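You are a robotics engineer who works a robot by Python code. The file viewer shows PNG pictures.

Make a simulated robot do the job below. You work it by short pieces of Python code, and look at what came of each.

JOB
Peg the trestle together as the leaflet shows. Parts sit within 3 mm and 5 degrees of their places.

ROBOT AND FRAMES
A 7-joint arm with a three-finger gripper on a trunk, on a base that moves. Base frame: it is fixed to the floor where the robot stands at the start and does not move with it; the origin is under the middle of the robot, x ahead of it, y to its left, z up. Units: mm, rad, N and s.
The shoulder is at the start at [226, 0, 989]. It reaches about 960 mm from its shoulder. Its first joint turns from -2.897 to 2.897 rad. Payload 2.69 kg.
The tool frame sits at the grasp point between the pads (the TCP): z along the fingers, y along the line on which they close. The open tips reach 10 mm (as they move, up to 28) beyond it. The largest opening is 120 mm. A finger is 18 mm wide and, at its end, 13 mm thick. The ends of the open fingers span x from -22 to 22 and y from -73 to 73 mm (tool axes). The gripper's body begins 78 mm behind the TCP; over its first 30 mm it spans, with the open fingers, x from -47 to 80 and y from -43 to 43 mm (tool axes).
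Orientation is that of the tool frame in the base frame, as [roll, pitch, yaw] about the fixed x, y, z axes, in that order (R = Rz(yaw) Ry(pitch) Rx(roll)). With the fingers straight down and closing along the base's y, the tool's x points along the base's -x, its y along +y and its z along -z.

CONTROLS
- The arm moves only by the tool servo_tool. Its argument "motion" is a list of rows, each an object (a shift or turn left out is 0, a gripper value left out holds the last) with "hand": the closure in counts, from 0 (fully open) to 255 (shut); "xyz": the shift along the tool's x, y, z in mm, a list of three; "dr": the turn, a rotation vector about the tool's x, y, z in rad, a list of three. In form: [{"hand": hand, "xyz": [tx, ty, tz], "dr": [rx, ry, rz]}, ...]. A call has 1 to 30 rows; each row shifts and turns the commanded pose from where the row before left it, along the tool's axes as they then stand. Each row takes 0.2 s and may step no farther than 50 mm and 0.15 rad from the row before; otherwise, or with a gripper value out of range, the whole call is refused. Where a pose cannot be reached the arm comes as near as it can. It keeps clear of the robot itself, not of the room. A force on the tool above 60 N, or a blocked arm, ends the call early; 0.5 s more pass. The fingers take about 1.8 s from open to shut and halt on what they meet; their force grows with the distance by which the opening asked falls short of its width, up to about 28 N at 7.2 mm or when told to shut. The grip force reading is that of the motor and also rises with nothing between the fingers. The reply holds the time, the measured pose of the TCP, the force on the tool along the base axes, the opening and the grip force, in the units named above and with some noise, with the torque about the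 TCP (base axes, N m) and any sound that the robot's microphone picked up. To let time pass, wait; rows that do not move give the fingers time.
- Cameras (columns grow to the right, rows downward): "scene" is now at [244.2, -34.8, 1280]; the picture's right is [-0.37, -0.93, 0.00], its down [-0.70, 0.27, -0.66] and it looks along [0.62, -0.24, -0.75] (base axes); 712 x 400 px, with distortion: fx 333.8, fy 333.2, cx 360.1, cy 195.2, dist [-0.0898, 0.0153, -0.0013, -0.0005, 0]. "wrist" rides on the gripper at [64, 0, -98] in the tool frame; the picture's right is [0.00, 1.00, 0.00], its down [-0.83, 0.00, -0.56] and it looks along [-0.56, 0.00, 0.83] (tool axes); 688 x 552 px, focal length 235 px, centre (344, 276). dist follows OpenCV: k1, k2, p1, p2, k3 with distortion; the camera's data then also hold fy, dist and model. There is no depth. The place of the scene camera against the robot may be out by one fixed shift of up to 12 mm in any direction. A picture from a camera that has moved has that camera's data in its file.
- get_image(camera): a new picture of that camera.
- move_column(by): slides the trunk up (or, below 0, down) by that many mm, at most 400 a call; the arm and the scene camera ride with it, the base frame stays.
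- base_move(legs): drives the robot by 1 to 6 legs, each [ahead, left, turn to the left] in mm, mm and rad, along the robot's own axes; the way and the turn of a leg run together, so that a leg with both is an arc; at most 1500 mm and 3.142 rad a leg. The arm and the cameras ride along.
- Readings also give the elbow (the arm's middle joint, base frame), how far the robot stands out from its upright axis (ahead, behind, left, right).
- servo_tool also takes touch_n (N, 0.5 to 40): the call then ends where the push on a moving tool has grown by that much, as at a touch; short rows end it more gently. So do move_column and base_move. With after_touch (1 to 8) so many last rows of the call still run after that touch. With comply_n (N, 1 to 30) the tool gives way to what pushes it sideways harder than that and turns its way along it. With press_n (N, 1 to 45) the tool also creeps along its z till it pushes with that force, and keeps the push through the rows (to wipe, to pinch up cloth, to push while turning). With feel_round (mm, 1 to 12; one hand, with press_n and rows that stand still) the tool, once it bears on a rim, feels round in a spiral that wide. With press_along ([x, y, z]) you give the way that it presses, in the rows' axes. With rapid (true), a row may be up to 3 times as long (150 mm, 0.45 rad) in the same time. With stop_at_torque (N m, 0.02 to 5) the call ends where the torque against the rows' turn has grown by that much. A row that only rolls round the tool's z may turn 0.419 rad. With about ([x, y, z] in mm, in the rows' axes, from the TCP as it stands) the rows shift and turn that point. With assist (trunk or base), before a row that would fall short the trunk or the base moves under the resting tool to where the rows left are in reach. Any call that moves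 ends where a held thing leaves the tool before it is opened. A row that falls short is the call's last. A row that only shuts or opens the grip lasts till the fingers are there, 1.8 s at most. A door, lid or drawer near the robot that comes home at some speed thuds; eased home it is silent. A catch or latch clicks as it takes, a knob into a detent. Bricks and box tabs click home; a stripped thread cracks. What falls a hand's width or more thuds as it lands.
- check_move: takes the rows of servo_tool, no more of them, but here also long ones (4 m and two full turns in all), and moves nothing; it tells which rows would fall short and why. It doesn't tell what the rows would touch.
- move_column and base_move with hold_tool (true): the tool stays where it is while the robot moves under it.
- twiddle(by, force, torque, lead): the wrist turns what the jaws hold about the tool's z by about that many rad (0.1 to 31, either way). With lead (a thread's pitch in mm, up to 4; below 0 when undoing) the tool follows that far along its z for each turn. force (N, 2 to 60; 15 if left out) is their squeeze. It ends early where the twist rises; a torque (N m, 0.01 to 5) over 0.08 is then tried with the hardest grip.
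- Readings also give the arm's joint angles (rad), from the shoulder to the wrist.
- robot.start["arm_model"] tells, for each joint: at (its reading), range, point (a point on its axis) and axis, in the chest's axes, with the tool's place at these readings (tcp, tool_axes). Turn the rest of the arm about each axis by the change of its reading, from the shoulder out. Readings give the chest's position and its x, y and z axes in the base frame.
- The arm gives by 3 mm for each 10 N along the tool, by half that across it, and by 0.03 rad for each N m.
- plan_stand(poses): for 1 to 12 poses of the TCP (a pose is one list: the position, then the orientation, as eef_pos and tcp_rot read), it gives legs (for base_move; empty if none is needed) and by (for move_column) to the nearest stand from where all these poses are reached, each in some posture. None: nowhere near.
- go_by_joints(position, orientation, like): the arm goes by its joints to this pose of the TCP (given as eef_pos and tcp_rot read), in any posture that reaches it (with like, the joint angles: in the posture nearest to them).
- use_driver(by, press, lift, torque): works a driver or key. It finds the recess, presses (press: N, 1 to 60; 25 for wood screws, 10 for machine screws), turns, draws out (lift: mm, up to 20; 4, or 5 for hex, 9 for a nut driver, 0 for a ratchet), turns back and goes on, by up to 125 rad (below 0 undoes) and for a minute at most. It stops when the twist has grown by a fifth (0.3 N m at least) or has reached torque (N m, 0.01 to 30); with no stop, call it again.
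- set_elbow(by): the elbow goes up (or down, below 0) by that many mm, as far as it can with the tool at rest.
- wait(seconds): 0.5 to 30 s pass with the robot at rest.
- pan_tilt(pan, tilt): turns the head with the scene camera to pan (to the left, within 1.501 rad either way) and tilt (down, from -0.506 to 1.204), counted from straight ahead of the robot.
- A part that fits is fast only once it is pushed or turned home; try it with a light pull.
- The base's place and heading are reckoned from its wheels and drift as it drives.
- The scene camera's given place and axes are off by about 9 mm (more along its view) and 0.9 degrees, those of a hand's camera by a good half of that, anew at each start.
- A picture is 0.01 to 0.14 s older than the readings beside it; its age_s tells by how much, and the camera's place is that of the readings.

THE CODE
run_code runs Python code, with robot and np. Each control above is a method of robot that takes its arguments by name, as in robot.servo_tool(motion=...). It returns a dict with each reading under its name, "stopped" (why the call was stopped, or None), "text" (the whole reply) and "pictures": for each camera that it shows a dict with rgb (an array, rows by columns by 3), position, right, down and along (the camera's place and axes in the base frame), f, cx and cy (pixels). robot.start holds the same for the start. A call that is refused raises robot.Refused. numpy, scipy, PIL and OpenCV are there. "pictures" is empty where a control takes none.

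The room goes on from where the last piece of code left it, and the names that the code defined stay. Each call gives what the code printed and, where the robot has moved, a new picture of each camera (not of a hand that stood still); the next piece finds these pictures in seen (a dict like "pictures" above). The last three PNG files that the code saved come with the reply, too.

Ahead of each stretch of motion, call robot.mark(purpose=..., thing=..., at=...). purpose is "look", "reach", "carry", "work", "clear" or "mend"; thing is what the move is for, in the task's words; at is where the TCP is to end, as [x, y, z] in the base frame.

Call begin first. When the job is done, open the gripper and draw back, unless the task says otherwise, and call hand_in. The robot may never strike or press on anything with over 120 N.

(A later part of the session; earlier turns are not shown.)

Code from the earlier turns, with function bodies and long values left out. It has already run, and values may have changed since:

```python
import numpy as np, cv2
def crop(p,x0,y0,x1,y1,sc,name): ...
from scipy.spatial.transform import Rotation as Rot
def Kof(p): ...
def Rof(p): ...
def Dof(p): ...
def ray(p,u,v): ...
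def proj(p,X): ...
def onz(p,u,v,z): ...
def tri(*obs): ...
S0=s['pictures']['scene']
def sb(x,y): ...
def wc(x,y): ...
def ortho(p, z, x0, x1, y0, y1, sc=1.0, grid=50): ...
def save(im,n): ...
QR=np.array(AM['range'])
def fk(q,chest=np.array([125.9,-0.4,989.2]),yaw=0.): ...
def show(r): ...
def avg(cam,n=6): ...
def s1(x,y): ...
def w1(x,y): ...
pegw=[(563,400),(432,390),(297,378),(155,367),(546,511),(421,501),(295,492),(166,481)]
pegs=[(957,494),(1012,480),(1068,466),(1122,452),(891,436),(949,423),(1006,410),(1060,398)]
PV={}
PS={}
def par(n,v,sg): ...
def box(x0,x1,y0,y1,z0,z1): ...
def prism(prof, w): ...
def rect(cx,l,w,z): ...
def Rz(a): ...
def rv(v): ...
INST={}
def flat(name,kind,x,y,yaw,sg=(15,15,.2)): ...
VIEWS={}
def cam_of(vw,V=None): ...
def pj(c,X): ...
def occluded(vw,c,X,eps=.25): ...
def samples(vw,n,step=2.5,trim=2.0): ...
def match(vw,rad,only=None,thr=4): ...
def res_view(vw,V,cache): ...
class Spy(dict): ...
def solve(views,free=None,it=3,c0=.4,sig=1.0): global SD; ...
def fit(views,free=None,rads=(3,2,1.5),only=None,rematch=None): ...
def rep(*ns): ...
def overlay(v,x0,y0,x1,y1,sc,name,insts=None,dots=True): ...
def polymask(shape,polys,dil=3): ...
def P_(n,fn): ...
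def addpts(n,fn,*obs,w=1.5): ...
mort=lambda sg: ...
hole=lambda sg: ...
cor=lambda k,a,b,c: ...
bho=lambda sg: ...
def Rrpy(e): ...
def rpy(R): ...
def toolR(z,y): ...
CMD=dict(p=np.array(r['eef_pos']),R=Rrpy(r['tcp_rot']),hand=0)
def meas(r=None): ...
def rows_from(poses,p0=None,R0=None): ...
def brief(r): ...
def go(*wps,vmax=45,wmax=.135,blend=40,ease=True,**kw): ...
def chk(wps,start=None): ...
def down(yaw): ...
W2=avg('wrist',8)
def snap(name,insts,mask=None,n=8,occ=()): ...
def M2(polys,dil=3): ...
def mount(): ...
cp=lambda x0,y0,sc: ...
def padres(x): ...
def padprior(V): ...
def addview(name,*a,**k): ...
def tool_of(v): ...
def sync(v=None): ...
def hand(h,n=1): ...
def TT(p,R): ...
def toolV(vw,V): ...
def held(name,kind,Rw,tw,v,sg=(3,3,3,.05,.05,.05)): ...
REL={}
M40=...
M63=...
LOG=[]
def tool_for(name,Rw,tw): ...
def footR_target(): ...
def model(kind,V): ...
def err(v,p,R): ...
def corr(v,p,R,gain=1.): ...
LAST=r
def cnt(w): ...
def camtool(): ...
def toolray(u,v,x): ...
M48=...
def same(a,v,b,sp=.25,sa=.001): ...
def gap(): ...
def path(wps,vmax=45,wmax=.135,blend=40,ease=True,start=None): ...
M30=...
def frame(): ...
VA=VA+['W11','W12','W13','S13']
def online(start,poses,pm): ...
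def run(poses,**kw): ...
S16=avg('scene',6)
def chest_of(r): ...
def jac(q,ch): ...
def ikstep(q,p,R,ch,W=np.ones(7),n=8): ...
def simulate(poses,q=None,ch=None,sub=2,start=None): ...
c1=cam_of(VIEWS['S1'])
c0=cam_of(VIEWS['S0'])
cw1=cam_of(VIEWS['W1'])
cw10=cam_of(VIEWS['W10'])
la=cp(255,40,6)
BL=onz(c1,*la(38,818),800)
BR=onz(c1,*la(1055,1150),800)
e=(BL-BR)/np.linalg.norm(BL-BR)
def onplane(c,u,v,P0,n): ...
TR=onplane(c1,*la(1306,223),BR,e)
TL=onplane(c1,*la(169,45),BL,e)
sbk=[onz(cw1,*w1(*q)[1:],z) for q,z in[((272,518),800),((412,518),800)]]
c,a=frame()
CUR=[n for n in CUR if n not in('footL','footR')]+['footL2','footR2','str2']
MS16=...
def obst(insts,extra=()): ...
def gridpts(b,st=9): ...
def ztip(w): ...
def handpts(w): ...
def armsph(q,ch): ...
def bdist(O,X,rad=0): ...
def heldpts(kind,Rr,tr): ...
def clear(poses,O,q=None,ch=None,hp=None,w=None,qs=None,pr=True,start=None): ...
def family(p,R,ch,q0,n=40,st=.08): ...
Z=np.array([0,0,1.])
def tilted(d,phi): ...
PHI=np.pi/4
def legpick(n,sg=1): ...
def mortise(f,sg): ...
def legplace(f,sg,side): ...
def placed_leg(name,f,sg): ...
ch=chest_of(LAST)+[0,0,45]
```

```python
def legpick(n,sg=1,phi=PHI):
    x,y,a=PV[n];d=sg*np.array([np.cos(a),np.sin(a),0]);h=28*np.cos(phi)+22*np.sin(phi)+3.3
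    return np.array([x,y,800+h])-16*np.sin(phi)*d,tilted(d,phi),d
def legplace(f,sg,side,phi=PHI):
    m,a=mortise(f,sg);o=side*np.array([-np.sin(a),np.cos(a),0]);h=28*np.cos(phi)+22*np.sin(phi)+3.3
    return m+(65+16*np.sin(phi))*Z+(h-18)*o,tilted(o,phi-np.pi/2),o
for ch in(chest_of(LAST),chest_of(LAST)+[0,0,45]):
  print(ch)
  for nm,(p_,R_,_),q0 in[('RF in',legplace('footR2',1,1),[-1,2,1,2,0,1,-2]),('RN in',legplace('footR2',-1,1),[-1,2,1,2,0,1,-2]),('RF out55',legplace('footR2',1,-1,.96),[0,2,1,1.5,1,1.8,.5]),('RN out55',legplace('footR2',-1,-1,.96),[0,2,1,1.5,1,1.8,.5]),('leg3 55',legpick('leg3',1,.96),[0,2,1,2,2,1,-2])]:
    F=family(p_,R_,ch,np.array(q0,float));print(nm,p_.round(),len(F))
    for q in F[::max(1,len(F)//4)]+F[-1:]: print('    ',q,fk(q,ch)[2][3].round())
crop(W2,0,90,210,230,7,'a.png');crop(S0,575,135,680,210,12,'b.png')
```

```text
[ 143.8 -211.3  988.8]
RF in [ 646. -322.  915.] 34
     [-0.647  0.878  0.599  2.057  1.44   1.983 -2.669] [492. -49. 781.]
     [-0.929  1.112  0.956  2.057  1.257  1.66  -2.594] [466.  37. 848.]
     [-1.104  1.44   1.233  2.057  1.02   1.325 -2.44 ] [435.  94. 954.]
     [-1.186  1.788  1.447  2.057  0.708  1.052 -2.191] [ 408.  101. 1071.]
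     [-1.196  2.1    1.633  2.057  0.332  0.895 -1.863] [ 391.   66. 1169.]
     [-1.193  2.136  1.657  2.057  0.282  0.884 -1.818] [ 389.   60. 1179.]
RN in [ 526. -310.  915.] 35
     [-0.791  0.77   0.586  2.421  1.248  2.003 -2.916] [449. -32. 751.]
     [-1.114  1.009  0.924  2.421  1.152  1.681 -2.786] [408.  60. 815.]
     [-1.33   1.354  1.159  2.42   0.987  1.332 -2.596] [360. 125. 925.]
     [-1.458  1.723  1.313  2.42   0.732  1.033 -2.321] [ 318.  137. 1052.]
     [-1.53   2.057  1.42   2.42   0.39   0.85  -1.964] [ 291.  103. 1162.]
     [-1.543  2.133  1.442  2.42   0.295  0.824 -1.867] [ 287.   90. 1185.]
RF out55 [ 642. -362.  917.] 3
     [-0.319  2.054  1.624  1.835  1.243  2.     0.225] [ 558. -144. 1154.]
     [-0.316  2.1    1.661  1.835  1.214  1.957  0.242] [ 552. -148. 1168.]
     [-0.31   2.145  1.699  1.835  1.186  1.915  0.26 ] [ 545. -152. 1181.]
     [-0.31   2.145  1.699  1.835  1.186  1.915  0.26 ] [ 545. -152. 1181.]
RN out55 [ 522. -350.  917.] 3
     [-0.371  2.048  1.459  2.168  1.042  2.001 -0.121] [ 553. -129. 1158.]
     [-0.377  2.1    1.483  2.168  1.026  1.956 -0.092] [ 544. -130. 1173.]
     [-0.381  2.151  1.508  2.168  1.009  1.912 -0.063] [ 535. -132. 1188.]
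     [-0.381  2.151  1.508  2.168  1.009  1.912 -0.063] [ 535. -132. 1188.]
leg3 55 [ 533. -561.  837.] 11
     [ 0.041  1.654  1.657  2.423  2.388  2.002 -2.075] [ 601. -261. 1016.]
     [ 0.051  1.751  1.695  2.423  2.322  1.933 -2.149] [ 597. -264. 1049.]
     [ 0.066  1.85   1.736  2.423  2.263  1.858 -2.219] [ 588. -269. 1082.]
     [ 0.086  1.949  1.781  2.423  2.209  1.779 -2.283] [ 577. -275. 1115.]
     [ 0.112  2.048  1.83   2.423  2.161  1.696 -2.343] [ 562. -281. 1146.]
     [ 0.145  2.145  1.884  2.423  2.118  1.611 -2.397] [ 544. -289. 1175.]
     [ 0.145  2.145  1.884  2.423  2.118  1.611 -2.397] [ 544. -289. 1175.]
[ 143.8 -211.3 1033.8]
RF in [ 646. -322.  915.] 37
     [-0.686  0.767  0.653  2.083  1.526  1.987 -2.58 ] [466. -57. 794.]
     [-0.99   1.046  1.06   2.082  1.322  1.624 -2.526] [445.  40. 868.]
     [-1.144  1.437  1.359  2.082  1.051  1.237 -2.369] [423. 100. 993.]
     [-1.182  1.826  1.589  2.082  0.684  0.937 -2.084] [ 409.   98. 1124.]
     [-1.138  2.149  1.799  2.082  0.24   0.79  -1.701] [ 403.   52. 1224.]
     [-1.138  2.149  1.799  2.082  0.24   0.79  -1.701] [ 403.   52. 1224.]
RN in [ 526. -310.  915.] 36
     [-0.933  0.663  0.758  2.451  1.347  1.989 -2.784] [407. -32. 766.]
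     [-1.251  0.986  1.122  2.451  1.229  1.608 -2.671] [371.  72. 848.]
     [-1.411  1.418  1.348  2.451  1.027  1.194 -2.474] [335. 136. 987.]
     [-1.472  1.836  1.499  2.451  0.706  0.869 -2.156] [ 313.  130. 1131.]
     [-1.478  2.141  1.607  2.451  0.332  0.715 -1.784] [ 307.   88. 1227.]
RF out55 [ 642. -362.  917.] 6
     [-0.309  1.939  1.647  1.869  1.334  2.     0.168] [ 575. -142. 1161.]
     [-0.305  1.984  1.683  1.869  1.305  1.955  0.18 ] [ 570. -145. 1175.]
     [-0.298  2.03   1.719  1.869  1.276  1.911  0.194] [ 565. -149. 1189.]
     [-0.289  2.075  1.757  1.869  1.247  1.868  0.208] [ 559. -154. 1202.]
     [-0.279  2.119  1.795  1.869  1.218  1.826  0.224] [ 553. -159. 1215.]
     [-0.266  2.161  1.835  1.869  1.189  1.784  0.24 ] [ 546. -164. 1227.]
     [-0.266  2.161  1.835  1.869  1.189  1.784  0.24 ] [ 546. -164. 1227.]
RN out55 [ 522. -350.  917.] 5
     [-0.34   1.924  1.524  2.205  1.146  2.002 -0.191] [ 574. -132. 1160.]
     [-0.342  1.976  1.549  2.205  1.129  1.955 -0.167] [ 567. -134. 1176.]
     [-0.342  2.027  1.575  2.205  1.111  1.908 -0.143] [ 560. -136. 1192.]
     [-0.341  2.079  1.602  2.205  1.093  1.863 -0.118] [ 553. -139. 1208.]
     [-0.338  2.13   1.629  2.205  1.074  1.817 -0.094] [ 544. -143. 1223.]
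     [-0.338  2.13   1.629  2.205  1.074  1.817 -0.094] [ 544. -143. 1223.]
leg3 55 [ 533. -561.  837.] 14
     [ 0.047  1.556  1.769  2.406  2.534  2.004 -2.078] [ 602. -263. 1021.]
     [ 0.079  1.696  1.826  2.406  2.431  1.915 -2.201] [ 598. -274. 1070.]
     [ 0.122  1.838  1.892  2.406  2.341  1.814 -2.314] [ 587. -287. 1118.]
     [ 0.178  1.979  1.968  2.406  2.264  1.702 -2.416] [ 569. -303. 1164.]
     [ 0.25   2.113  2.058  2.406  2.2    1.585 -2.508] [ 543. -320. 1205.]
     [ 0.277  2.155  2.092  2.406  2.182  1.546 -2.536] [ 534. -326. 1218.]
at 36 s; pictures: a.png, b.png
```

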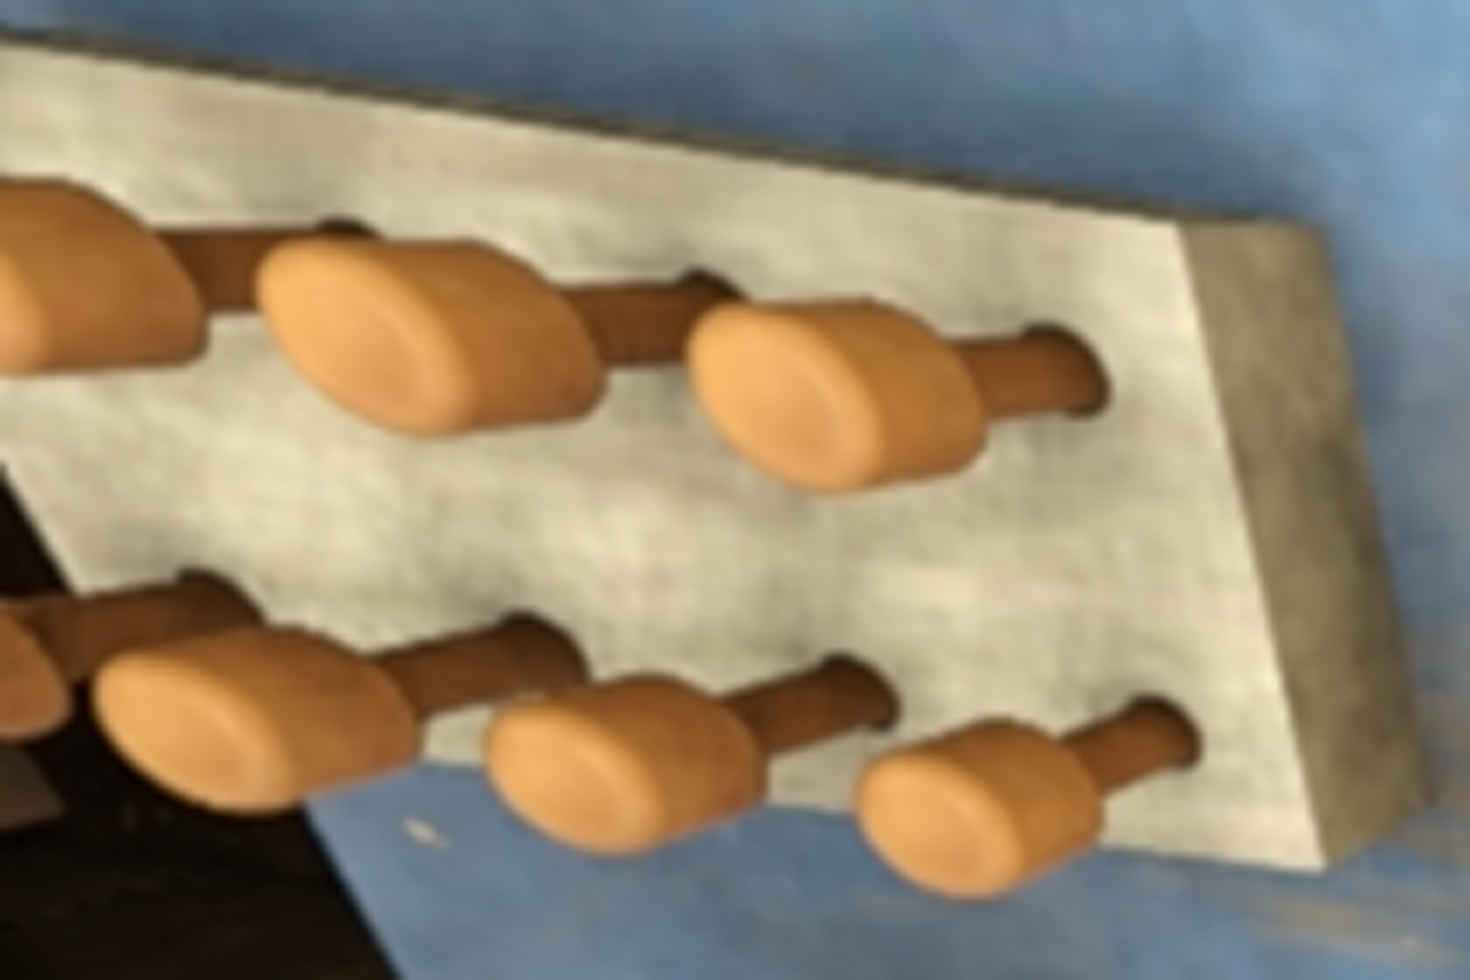

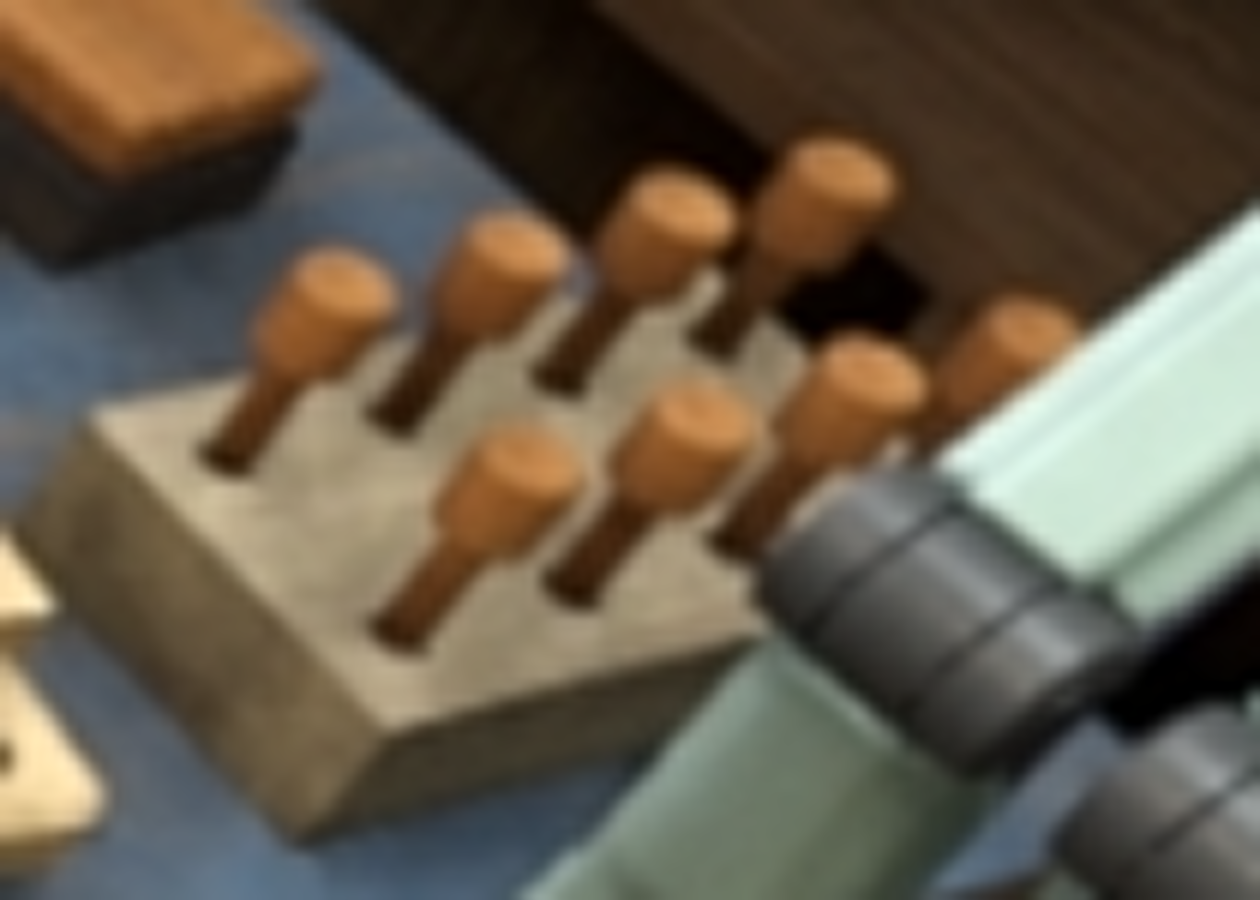

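```python
def leg_rel(n,p_,R_):
    R,t=INST[n][1](PV,None);return R_.T@R,R_.T@(t-p_)
STATIC=['beam0','bearR0','bearL0','blk','footL2','footR2','str2']
ch=chest_of(LAST)+[0,0,45];q=np.array(LAST['joint angles']);st=(np.array([599.9,-177.5,894]),CMD['R'],cnt(50))
lying=['leg4','leg3','leg1','leg2'];up=[]
def sim(wps,O,**k):
    global q,st
    P=path(wps,start=st,blend=k.pop('blend',50));q,res=clear(P,O,q,ch,start=st[:2],**k);st=P[-1];return P
for n,nm,f,sg in[('leg4','pRF','footR2',1),('leg3','pRN','footR2',-1),('leg1','pLF','footL2',1),('leg2','pLN','footL2',-1)]:
    p_,R_,d=legpick(n);pp,Rp,o=legplace(f,sg,1);print(n)
    O=obst(STATIC+lying+up)
    if n=='leg4': pre=[(st[0]+[10,-20,70],None)]
    elif n=='leg3': pre=[(st[0]-st[1][:,2]*60,None),([520,-290,1000],None),([470,-430,990],tilted([1,0,0],0.3))]
    elif n=='leg1': pre=[(st[0]-st[1][:,2]*70,None)]
    else: pre=[(st[0]-st[1][:,2]*60,None),([580,90,980],None)]
    sim(pre+[(p_-R_[:,2]*45+Z*40,R_,cnt(56))],O);sim([(p_,R_)],O)
    lying.remove(n);O=obst(STATIC+lying+up);hp=heldpts('leg',*leg_rel(n,p_,R_))
    sim([(p_+Z*90,R_,cnt(36)),(pp+Z*50,Rp)],O,hp=hp,w=36);sim([(pp,Rp,cnt(56))],O);up.append(nm)
```

```text
leg4
  n 19 {'fing': (18.0, 'beam0', 13), 'body': (69.8, 'beam0', 18), 'arm': (107.6, 'beam0', 18), 'jl': (0.13, 'j2', 10), 'ikerr': (-0.0, '', 0)} maxdq 0.2 
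     q [ 0.295  1.885  1.882  1.299  1.982  1.252 -1.535] elbow [ 565. -344. 1135.]
  n 7 {'fing': (4.0, 'table', 6), 'body': (-2.0, 'beam0', 6), 'arm': (38.3, 'beam0', 6), 'jl': (0.29, 'j2', 0), 'ikerr': (-0.0, '', 0)} maxdq 0.05 
     q [ 0.339  1.76   1.953  1.169  2.058  1.151 -1.531] elbow [ 569. -361. 1089.]
  n 23 {'fing': (16.7, 'table', 0), 'body': (11.4, 'beam0', 0), 'arm': (50.9, 'beam0', 0), 'held': (-14.7, 'beam0', 13), 'jl': (0.25, 'j2', 5), 'ikerr': (-0.0, '', 0)} maxdq 0.09 
     q [-1.123  1.512  1.267  2.053  0.96   1.272 -2.405] elbow [ 430.   99. 1023.]
  n 5 {'fing': (41.7, 'footR2', 4), 'body': (61.6, 'str2', 4), 'arm': (107.1, 'footL2', 4), 'jl': (0.48, 'j4', 3), 'ikerr': (-0.0, '', 0)} maxdq 0.04 
     q [-1.146  1.447  1.366  2.082  1.043  1.228 -2.363] elbow [423. 101. 997.]
leg3
  n 26 {'fing': (6.3, 'pRF', 3), 'body': (47.7, 'pRF', 0), 'arm': (83.7, 'pRF', 0), 'jl': (0.0, 'j2', 19), 'ikerr': (-0.0, '', 0)} maxdq 0.19 
     q [ 0.029  2.162  1.65   2.421  1.866  1.553 -2.26 ] elbow [ 543. -255. 1232.]
  n 7 {'fing': (4.0, 'table', 6), 'body': (29.9, 'pegs', 6), 'arm': (61.3, 'pegs', 6), 'jl': (0.01, 'j2', 0), 'ikerr': (-0.0, '', 0)} maxdq 0.09 
     q [ 0.092  2.047  1.889  2.37   2.089  1.504 -2.31 ] elbow [ 564. -275. 1189.]
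  n 23 {'fing': (16.9, 'table', 0), 'body': (32.9, 'pRF', 12), 'arm': (71.1, 'pegs', 0), 'held': (10.2, 'str2', 14), 'jl': (0.0, 'j2', 2), 'ikerr': (-0.0, '', 0)} maxdq 0.12 
     q [-1.335  1.383  1.156  2.416  0.963  1.314 -2.588] elbow [359. 128. 981.]
  n 5 {'fing': (34.7, 'str2', 4), 'body': (62.5, 'str2', 4), 'arm': (108.6, 'pRF', 4), 'jl': (0.11, 'j4', 4), 'ikerr': (-0.0, '', 0)} maxdq 0.06 
     q [-1.383  1.31   1.302  2.451  1.086  1.291 -2.532] elbow [343. 126. 950.]
leg1
  n 18 {'fing': (9.9, 'pRN', 0), 'body': (47.4, 'pRN', 0), 'arm': (83.4, 'pRN', 0), 'jl': (0.13, 'j4', 0), 'ikerr': (-0.0, '', 0)} maxdq 0.12 
     q [-1.214  1.866  1.723  1.706  1.989  1.759 -2.043] elbow [ 397.  101. 1134.]
  n 7 {'fing': (4.0, 'table', 6), 'body': (34.9, 'leaflet', 6), 'arm': (60.7, 'leaflet', 6), 'jl': (0.26, 'j6', 0), 'ikerr': (-0.0, '', 0)} maxdq 0.04 
     q [-1.223  1.769  1.831  1.663  2.095  1.658 -2.059] elbow [ 397.  111. 1096.]
  n 18 {'fing': (17.3, 'table', 0), 'body': (41.6, 'leaflet', 0), 'arm': (67.3, 'leaflet', 0), 'held': (13.4, 'table', 0), 'jl': (0.14, 'j6', 12), 'ikerr': (-0.0, '', 0)} maxdq 0.11 
     q [-1.354  1.485  1.208  1.413  0.891  1.868 -1.762] elbow [ 353.  133. 1016.]
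  n 5 {'fing': (41.6, 'footL2', 4), 'body': (102.3, 'table', 4), 'arm': (136.4, 'leaflet', 4), 'jl': (0.15, 'j6', 0), 'ikerr': (-0.0, '', 0)} maxdq 0.03 
     q [-1.374  1.414  1.262  1.443  0.957  1.828 -1.714] elbow [346. 133. 988.]
leg2
  n 21 {'fing': (9.6, 'pLF', 1), 'body': (47.1, 'pLF', 0), 'arm': (83.1, 'pLF', 0), 'jl': (0.0, 'j6', 4), 'ikerr': (-0.0, '', 0)} maxdq 0.15 
     q [-1.914  1.693  1.469  2.435  2.195  1.631 -1.669] elbow [ 157.  137. 1081.]
  n 7 {'fing': (4.0, 'table', 6), 'body': (36.7, 'leg2', 6), 'arm': (71.5, 'footL2', 6), 'jl': (0.14, 'j4', 0), 'ikerr': (-0.0, '', 0)} maxdq 0.08 
     q [-1.898  1.611  1.679  2.352  2.403  1.526 -1.674] elbow [ 161.  141. 1045.]
  n 19 {'fing': (16.5, 'table', 0), 'body': (58.0, 'footL2', 0), 'arm': (83.1, 'footL2', 0), 'held': (12.6, 'table', 0), 'jl': (0.14, 'j6', 13), 'ikerr': (-0.0, '', 0)} maxdq 0.15 
     q [-1.686  1.473  1.234  1.743  0.786  1.861 -1.776] elbow [ 235.  150. 1010.]
  n 5 {'fing': (33.6, 'str2', 4), 'body': (72.2, 'pLF', 4), 'arm': (108.6, 'pLF', 4), 'jl': (0.15, 'j6', 0), 'ikerr': (-0.0, '', 0)} maxdq 0.04 
     q [-1.708  1.4    1.305  1.77   0.874  1.831 -1.727] elbow [229. 146. 982.]
at 36 s; pictures: none, as the robot has not moved
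```

```python
def column(by):
    global LAST
    z0=LAST['chest position'][2];r=robot.move_column(by=by);LAST=r;CMD['p']=CMD['p']+[0,0,r['chest position'][2]-z0];brief(r);return r
robot.mark(purpose='clear',thing='stretcher',at=[600,-177,895])
r=run([(CMD['p']+[0,0,5.5],CMD['R'],cnt(40)),(CMD['p']+[0,0,6.5],CMD['R'],cnt(52)),(CMD['p']+[0,0,6.5],CMD['R'],cnt(52))])
r=column(45)
def safe(wps,O,lim=8,hp=None,w=None,force=False,pk={},**kw):
    P=path(wps,**{'blend':50,**pk});q,res=clear(P,O,hp=hp,w=w,start=(CMD['p'],CMD['R']))
    bad=[k for k in('fing','body','arm','held') if k in res and res[k][0]<lim and not(k in('fing','held') and res[k][2]<=1 and res[k][0]>-1)]
    if (bad or res['ikerr'][0]<-2e-3) and not force: raise RuntimeError('not clear: %s'%bad)
    return run(P,**kw)
PH4=np.radians(35);p4,R4,d4=legpick('leg4',1,PH4)
O=obst(STATIC+['leg1','leg2','leg3','leg4'])
robot.mark(purpose='reach',thing='leg',at=p4.round().tolist())
r=safe([(CMD['p']+[15,-30,75],None),(p4-R4[:,2]*40+Z*45,R4,cnt(56))],O)
W17=snap('W17',CUR)
save(cv2.resize(W17['rgb'],None,fx=2,fy=2,interpolation=cv2.INTER_CUBIC),'a.png')
clear(path([(p4,R4)]),O)
```

```text
t 36.4 pos [599.0, -177.9, 849.5] dpos [-0.9 -0.4  0. ] drot(mrad) [-3.9  1.  -1.4] F [-0.1, -0.7, -0.6] T [-0.04, 0.0, 0.01] grip 51.7 0.0
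    q [-1.269, 1.791, 1.379, 2.265, 1.278, 1.571, 0.651] elbow [379.8, 113.2, 1074.5] chest z 988.5
    >> ["joints allow a turn about the tool's z of: [2.443, -1.92]"]
t 37.6 pos [597.9, -178.4, 894.2] dpos [-2.  -0.9  0.7] drot(mrad) [-3.9  1.  -1.4] F [-0.3, 0.3, 0.5] T [-0.02, 0.02, 0.06] grip 51.7 0.0
    q [-1.267, 1.791, 1.382, 2.267, 1.279, 1.569, 0.649] elbow [382.5, 109.3, 1120.7] chest z 1032.5
  n 19 {'fing': (25.0, 'beam0', 13), 'body': (87.4, 'wall', 18), 'arm': (130.0, 'beam0', 17), 'jl': (0.12, 'j2', 9), 'ikerr': (-0.0, '', 0)} maxdq 0.17 
     q [ 0.351  1.903  1.905  1.09   1.712  1.241 -1.307] elbow [ 555. -360. 1139.]
t 41.8 pos [795.3, -728.8, 918.4] dpos [-0.1  0.8  1.8] drot(mrad) [-2.9  0.4 -3.4] F [-0.2, -1.0, 0.1] T [-0.04, 0.0, -0.01] grip 57.1 0.0
    q [0.325, 1.829, 1.768, 1.094, 1.836, 1.318, -1.292] elbow [565.7, -357.1, 1119.0] chest z 1031.9
    >> ["joints allow a turn about the tool's z of: [4.189, -1.745]"]
  n 7 {'fing': (4.1, 'table', 6), 'body': (13.2, 'beam0', 6), 'arm': (55.1, 'beam0', 6), 'jl': (0.35, 'j2', 0), 'ikerr': (-0.0, '', 0)} maxdq 0.04 
     q [ 0.359  1.712  1.832  1.011  1.902  1.213 -1.297] elbow [ 568. -369. 1074.]
at 42 s; pictures: scene, wrist, a.png
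```

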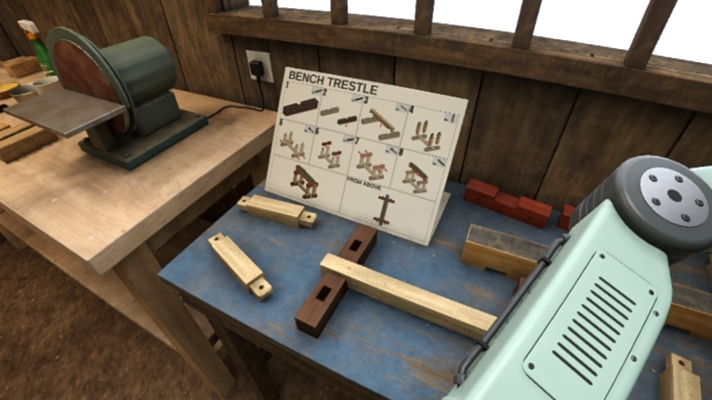

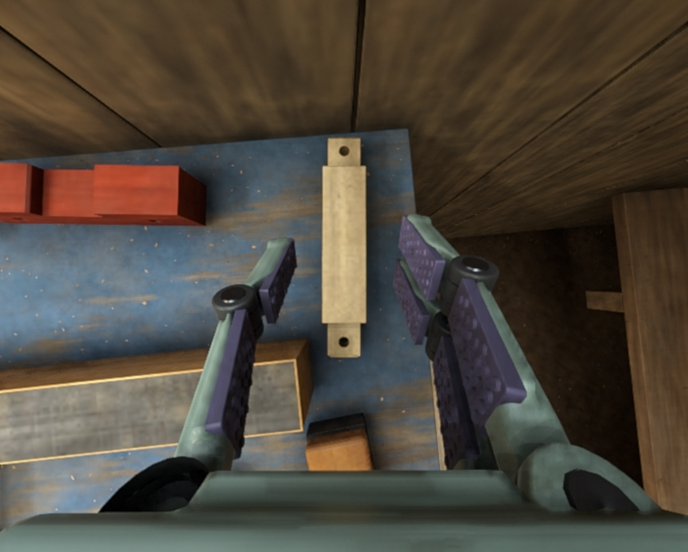

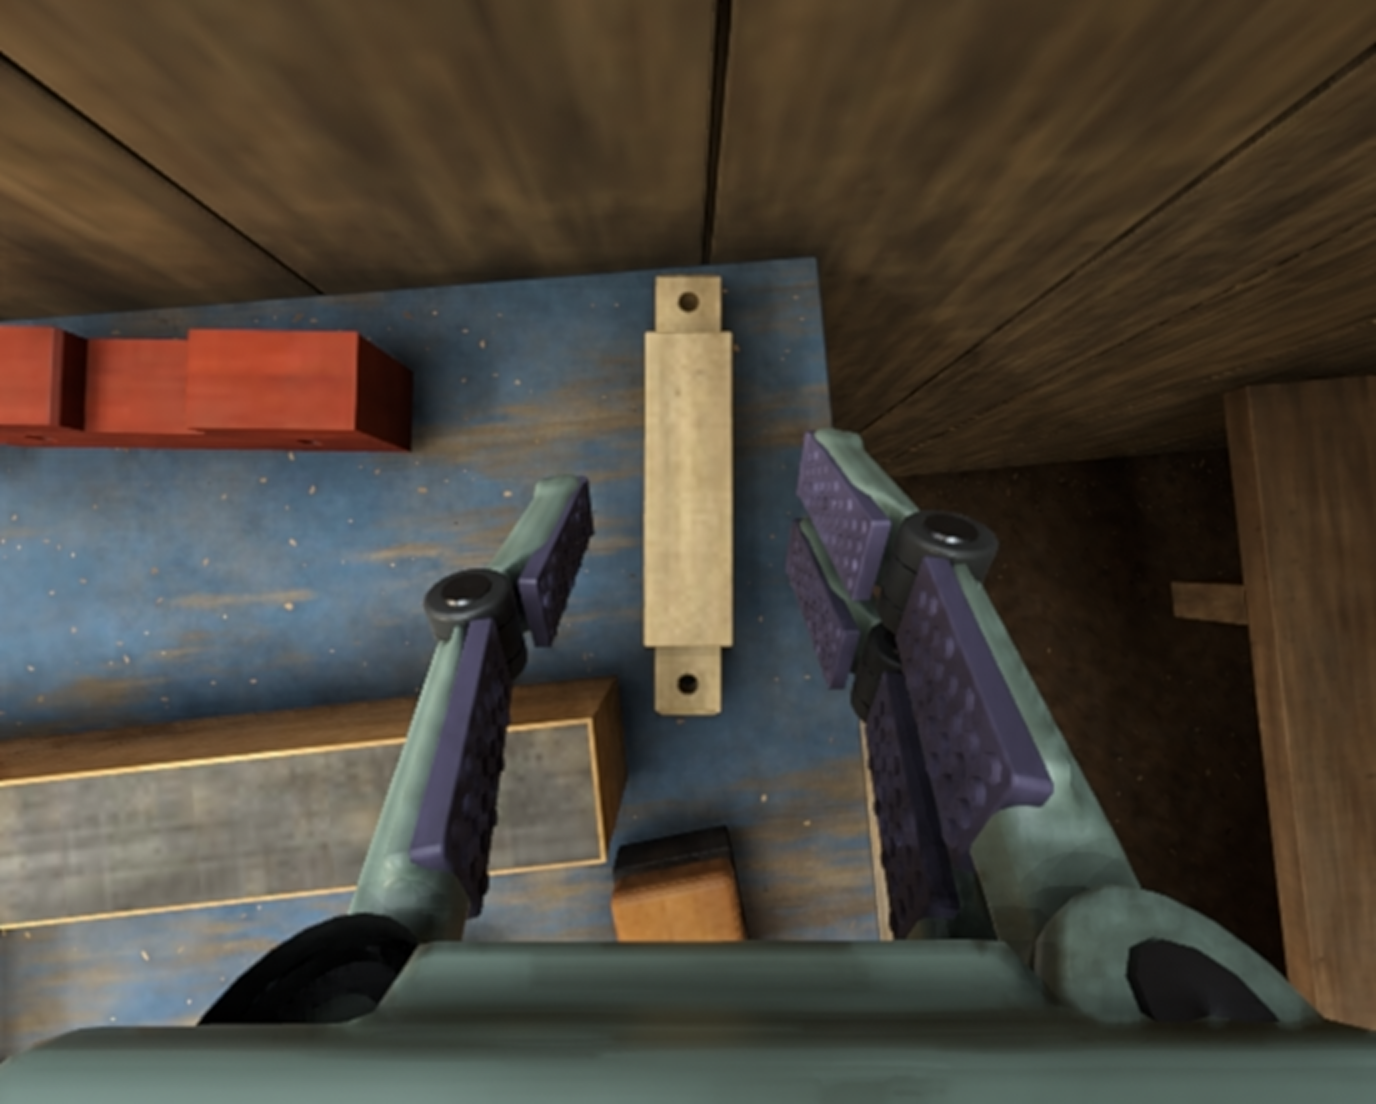

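```python
M57=M48|M63;M36=M30|M40
VIEWS['W17']['mask']=M57
fit(['W17'],free=['v_W17','leg4'],rads=(3,2))
VA=VA+['W17'];print(fit(VA,rads=(1.5,1.5),rematch=['W17']));rep('zt','cw','leg','leg4','v_W17','footL2','footR2')
c=cam_of(VIEWS['W17']);R_,t_=INST['leg4'][1](PV)
def blob(img,u,v,rad,dark=True):
    g=img.astype(float).mean(2);y,x=np.mgrid[int(v-rad):int(v+rad)+2,int(u-rad):int(u+rad)+2];a=g[y,x];m=np.hypot(x-u,y-v)<=rad
    ring=np.median(a[m&(np.hypot(x-u,y-v)>rad-1.5)]);lo=np.percentile(a[m],8);w=np.clip((ring-a)/(ring-lo)*2-.3,0,1)*m
    return (w*x).sum()/w.sum(),(w*y).sum()/w.sum(),w.sum()
for u,v in[(344,151),(343.5,342)]:
    b=blob(W17['rgb'],u,v,8);X=onz(c,b[0],b[1],t_[2]+7.8);print(b,R_.T@(X-t_),'dia',2*np.sqrt(b[2]/np.pi)*((X-c['position'])@c['along'])/234.7)
for u,v in[(344,137.8),(344,357)]: print(R_.T@(onz(c,u,v,t_[2]+6)-t_))
overlay('W17',290,125,400,370,5,'a.png')
p4,R4,d4=legpick('leg4',1,PH4)
r=go((p4,R4),vmax=30);hand(255)
W18=snap('W18',[n for n in CUR if n!='leg4'],M36)
```

```text
{'S0': (954, 0.14), 'W0': (770, 0.22), 'S1': (600, 0.1), 'W1': (849, 0.19), 'W2': (1157, 0.15), 'S2': (697, 0.11), 'W3': (1117, 0.13), 'W4': (931, 0.16), 'W5': (882, 0.14), 'W6': (1215, 0.13), 'S6': (501, 0.12), 'W7': (666, 0.12), 'W8': (608, 0.11), 'W9': (604, 0.12), 'W10': (896, 0.12), 'S10': (776, 0.11), 'W11': (778, 0.11), 'W12': (747, 0.1), 'W13': (434, 0.15), 'S13': (935, 0.1), 'W17': (552, 0.15)}
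zt [799.3569] +- [0.6798]
cw [-1.935, -3.3317, 7.513, 0.0013, 0.0057, -0.0001] +- [0.1862, 0.3567, 0.6074, 0.0006, 0.0006, 0.0007]
leg [129.9932, 36.1087, 34.8672, 29.9669, 28.2705, 15.2782] +- [0.144, 0.0597, 0.0839, 3.9984, 0.0897, 0.1125]
leg4 [826.3868, -733.5668, -0.1866] +- [0.3876, 0.2783, 0.0017]
v_W17 [0.6658, 0.2177, -0.6377, -0.001, 0.0002, 0.0011] +- [0.2871, 0.3135, 0.2251, 0.0013, 0.001, 0.0008]
footL2 [616.3267, -18.2554, -0.1005] +- 
footR2 [583.794, -336.869, -0.1] +- 
(np.float64(343.8522403209435), np.float64(150.5891053216685), np.float64(84.10162601626016)) [83.523 -0.081  7.8  ] dia 9.088289741113021
(np.float64(343.1876282034294), np.float64(341.6688488855909), np.float64(85.90324416619237)) [-83.101   0.314   7.8  ] dia 9.011594691938546
[96.021 -0.215  6.   ]
[-96.773  -0.418   6.   ]
t 43.6 pos [818.2, -731.8, 840.0] dpos [0.8 0.1 1.1] drot(mrad) [-2.9  0.4 -3.5] F [-0.9, -0.1, 0.2] T [-0.01, 0.03, -0.03] grip 57.1 0.1
    q [0.349, 1.712, 1.829, 1.021, 1.906, 1.211, -1.299] elbow [568.2, -366.9, 1072.4] chest z 1031.9
    >> ["joints allow a turn about the tool's z of: [4.189, -1.745]"]
t 44.5 pos [818.1, -731.9, 840.1] dpos [ 0.7 -0.   1.2] drot(mrad) [-2.9  0.4 -3.5] F [-0.3, 0.1, -0.6] T [0.02, 0.04, 0.03] grip 36.1 27.8
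    q [0.349, 1.712, 1.829, 1.021, 1.906, 1.211, -1.299] elbow [568.2, -366.9, 1072.4] chest z 1031.9
    >> ['mean force: [-0.06, 0.0, 0.12]', "joints allow a turn about the tool's z of: [4.189, -1.745]"]
at 45 s; pictures: scene, wrist, a.png
```

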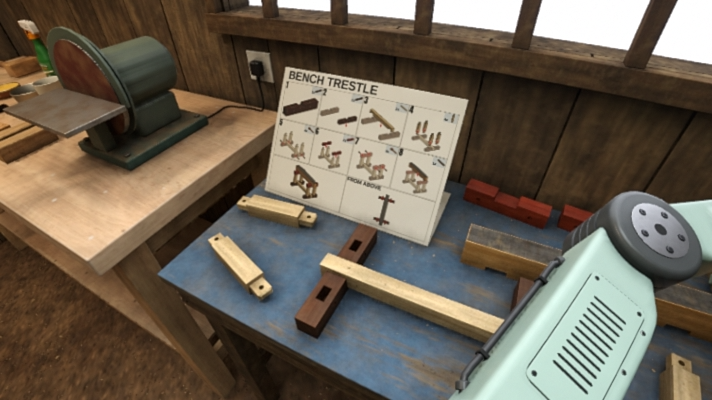

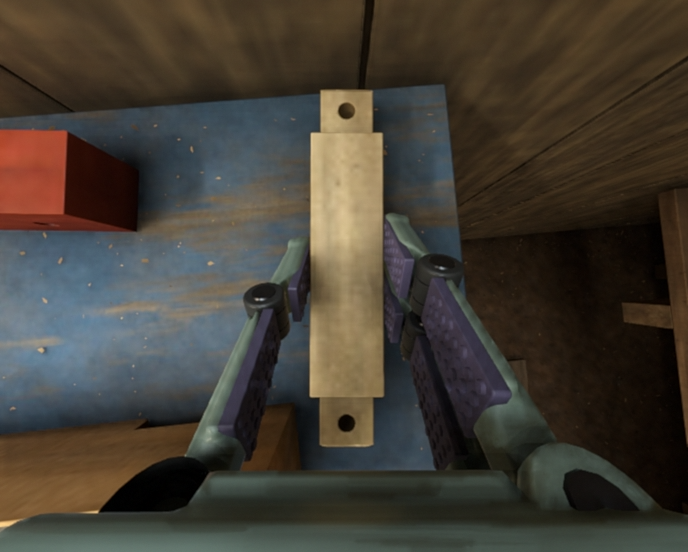

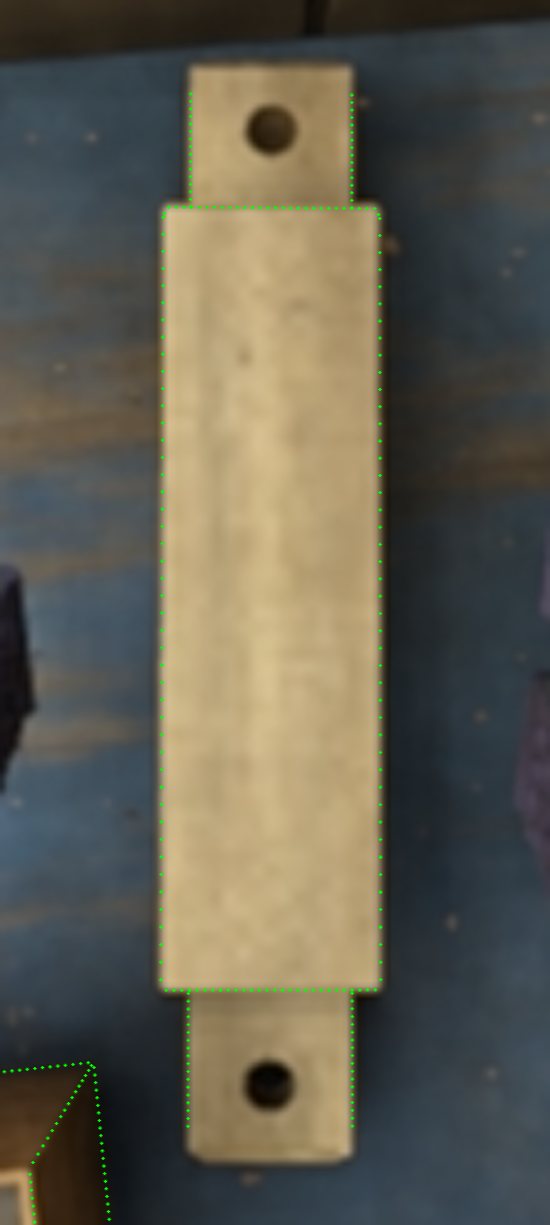

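```python
PV['leg'][3]=32;PS['leg'][0][3]=32;PS['leg'][1][3]=.2
def grab(name,src,v,kind,sg=(2,2,2,.03,.03,.03)):
    t,R=tool_of(v);Rw,tw=INST[src][1](PV);tw=tw+R[:,1]*(R[:,1]@(t-tw))
    held(name,kind,Rw,tw,v,sg);VIEWS[v]['insts'].append(name)
    fit([v],free=['v_'+v,name],rads=(4,2.5,1.5,1.5));Rr,tr=REL[name](PV);print(name,'in hand',tr,'\n',Rr);return Rr,tr
Rr,tr=grab('leg4h','leg4','W18','leg')
def legtarget(name,f,sg,side,dz=0):
    m,a=mortise(f,sg);o=side*np.array([-np.sin(a),np.cos(a),0]);Rr,tr=REL[name](PV)
    sx=np.sign(Rr[2,0])  # leg end that points along the fingers goes down
    x=-sx*Z;Rw=np.array([x,np.cross(o,x),o]).T
    return tool_for(name,Rw,m+(65+dz)*Z)
pp,Rp=legtarget('leg4h','footR2',1,1);print(pp,Rp)
CUR=[n for n in CUR if n!='leg4'];O=obst(STATIC+['leg1','leg2','leg3']);hp=heldpts('leg',Rr,tr)
robot.mark(purpose='carry',thing='leg',at=pp.round().tolist())
Rmid=CMD['R']@rv(.62*Rot.from_matrix(CMD['R'].T@Rp).as_rotvec())
r=safe([(CMD['p']+Z*100,None),([700,-450,1005],Rmid),(pp+Z*85,Rp),(pp+Z*44,Rp)],O,hp=hp,w=36)
W19=snap('W19',CUR+['leg4h'],M36);S19=avg('scene',6)
overlay('W19',0,0,688,552,2,'a.png')
```

```text
leg4h in hand [-6.964  0.33  22.987] 
 [[ 0.819 -0.001  0.574]
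 [-0.002 -1.     0.002]
 [ 0.574 -0.003 -0.819]]
[ 645.393 -320.121  911.089] [[ 0.058  0.995 -0.079]
 [ 0.571 -0.098 -0.815]
 [-0.819  0.002 -0.574]]
  n 24 {'fing': (16.9, 'table', 0), 'body': (26.8, 'beam0', 0), 'arm': (67.7, 'beam0', 0), 'held': (12.0, 'table', 0), 'jl': (0.29, 'j2', 5), 'ikerr': (-0.0, '', 0)} maxdq 0.1 
     q [-1.164  1.336  1.26   2.059  0.96   1.263 -2.343] elbow [415.  99. 959.]
t 49.7 pos [645.1, -321.1, 956.7] dpos [-0.3 -1.   1.6] drot(mrad) [ 4.1  0.5 -3.1] F [-2.0, 0.4, -1.8] T [0.05, -0.02, 0.02] grip 36.1 27.9
    q [-1.161, 1.328, 1.257, 2.059, 0.97, 1.265, -2.349] elbow [414.9, 97.5, 960.4] chest z 1034.8
    >> ["joints allow a turn about the tool's z of: [5.585, -1.396]"]
at 50 s; pictures: scene, wrist, a.png
```

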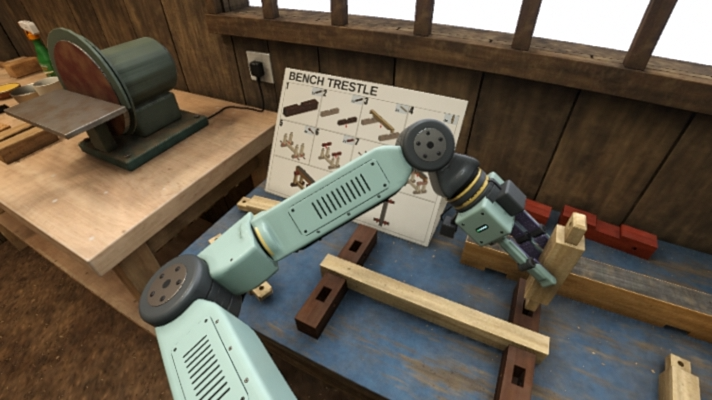

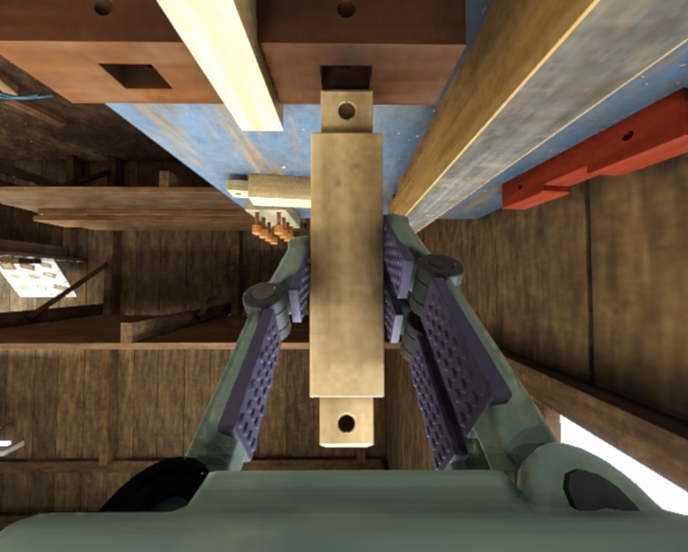

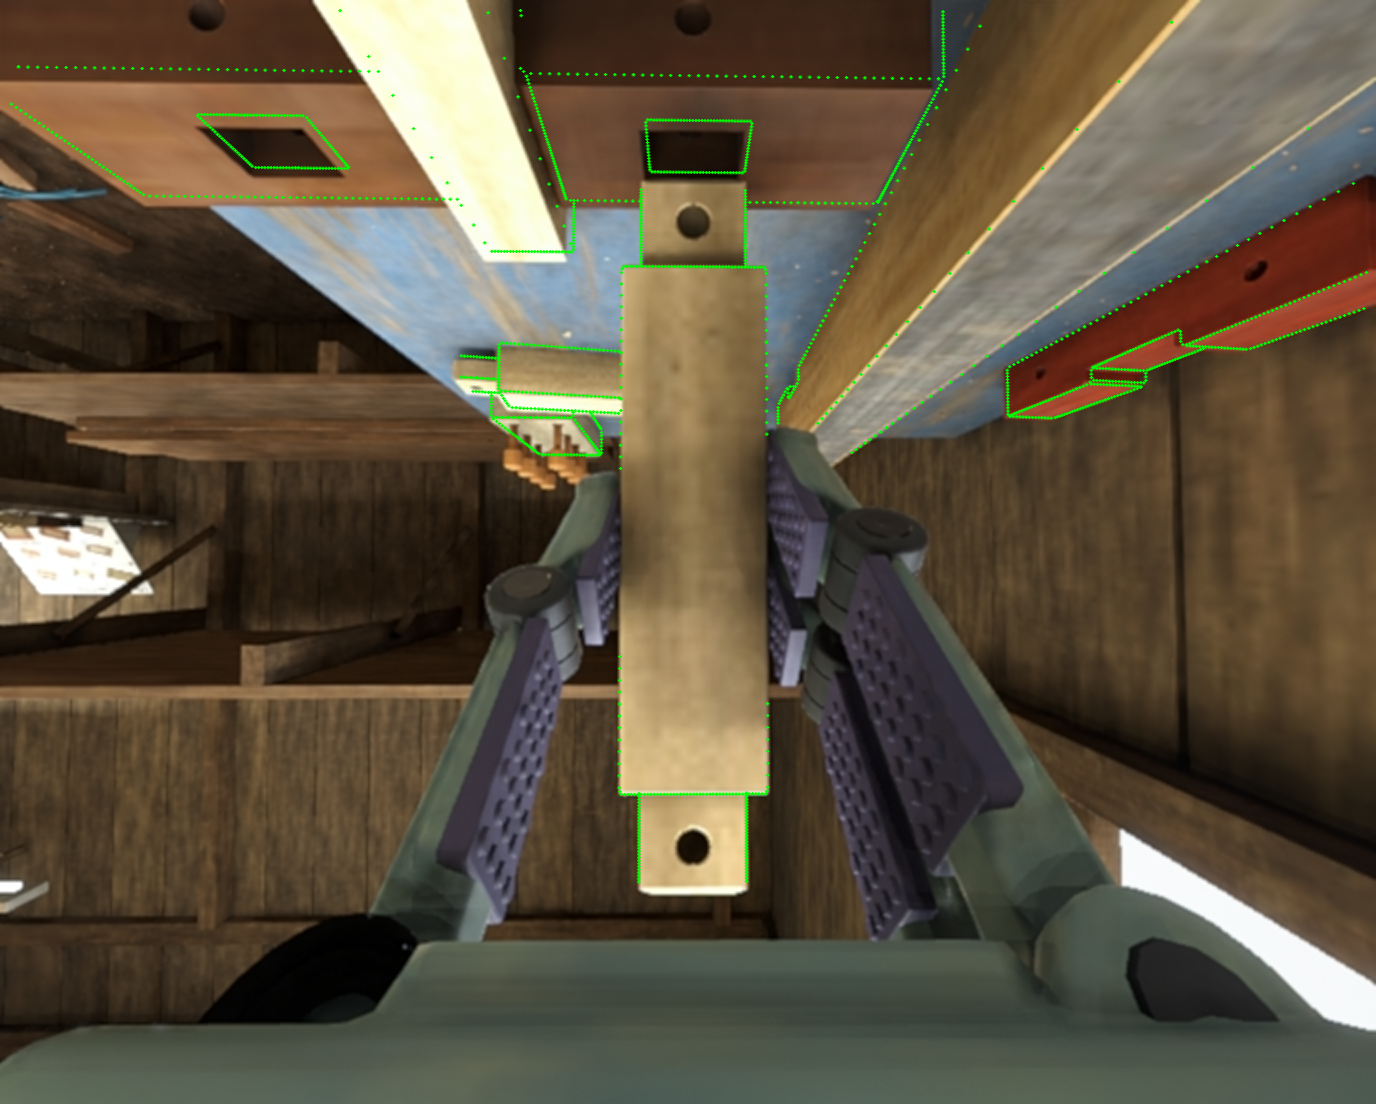

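```python
def loosen(v,sp=1.5,sr=.004): PS['v_'+v][1][:]=[sp]*3+[sr]*3
loosen('W19',3,.008)
vw=VIEWS['W19']
vw['pts']=[(P_('footR2',lambda V:[120,20,V['foot'][2]]),np.array([465.5,44]),1),(P_('footR2',lambda V:[120,-20,V['foot'][2]]),np.array([436.5,104]),1),(P_('footR2',lambda V:[-120,-20,V['foot'][2]]),np.array([73,103]),1),(P_('footR2',lambda V:[60+14.5,8.4,V['foot'][2]]),np.array([372,65.5]),1),(P_('footR2',lambda V:[-60-14.5,8.4,V['foot'][2]]),np.array([99.5,63.5]),1)]
vw['obs']={};solve(['W19'],free=['v_W19'],it=4,c0=3);vw['pts']=[]
print(fit(['W19'],free=['v_W19','leg4h'],rads=(2.5,2,1.5,1.5)));rep('v_W19')
print('tool by view',tool_of('W19')[0],'reading',LAST['eef_pos'],'cmd',CMD['p'])
def legoff(v,name,f,sg):
    R,t=INST[name][1](PV,VIEWS[v]);ax=R[:,0]*np.sign(R[2,0]);tip=t-97*ax;m,a=mortise(f,sg);F=Rz(a)
    zz=R[:,2]*np.sign(R[:,2]@F[:,1])
    print('tip-mortise (along,across,up)',F.T@(tip-m),'lean',(F.T@ax)[:2]*1000,'twist',1000*(F.T@zz)[0])
    return tip-m,ax
legoff('W19','leg4h','footR2',1)
overlay('W19',0,0,688,300,2,'a.png');overlay('W19',290,40,480,150,7,'b.png')
```

```text
{'W19': (1015, 0.19)}
v_W19 [1.3915, -1.8024, -1.4997, -0.0018, -0.0, 0.0039] +- [0.1638, 0.157, 0.0975, 0.0007, 0.0006, 0.0004]
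tool by view [ 645.574 -319.405  955.138] reading [645.1, -321.1, 956.7] cmd [ 645.393 -320.121  955.089]
tip-mortise (along,across,up) [ 0.475  0.352 11.889] lean [-1.999  7.5  ] twist -9.582292435284396
at 50 s; pictures: a.png, b.png
```

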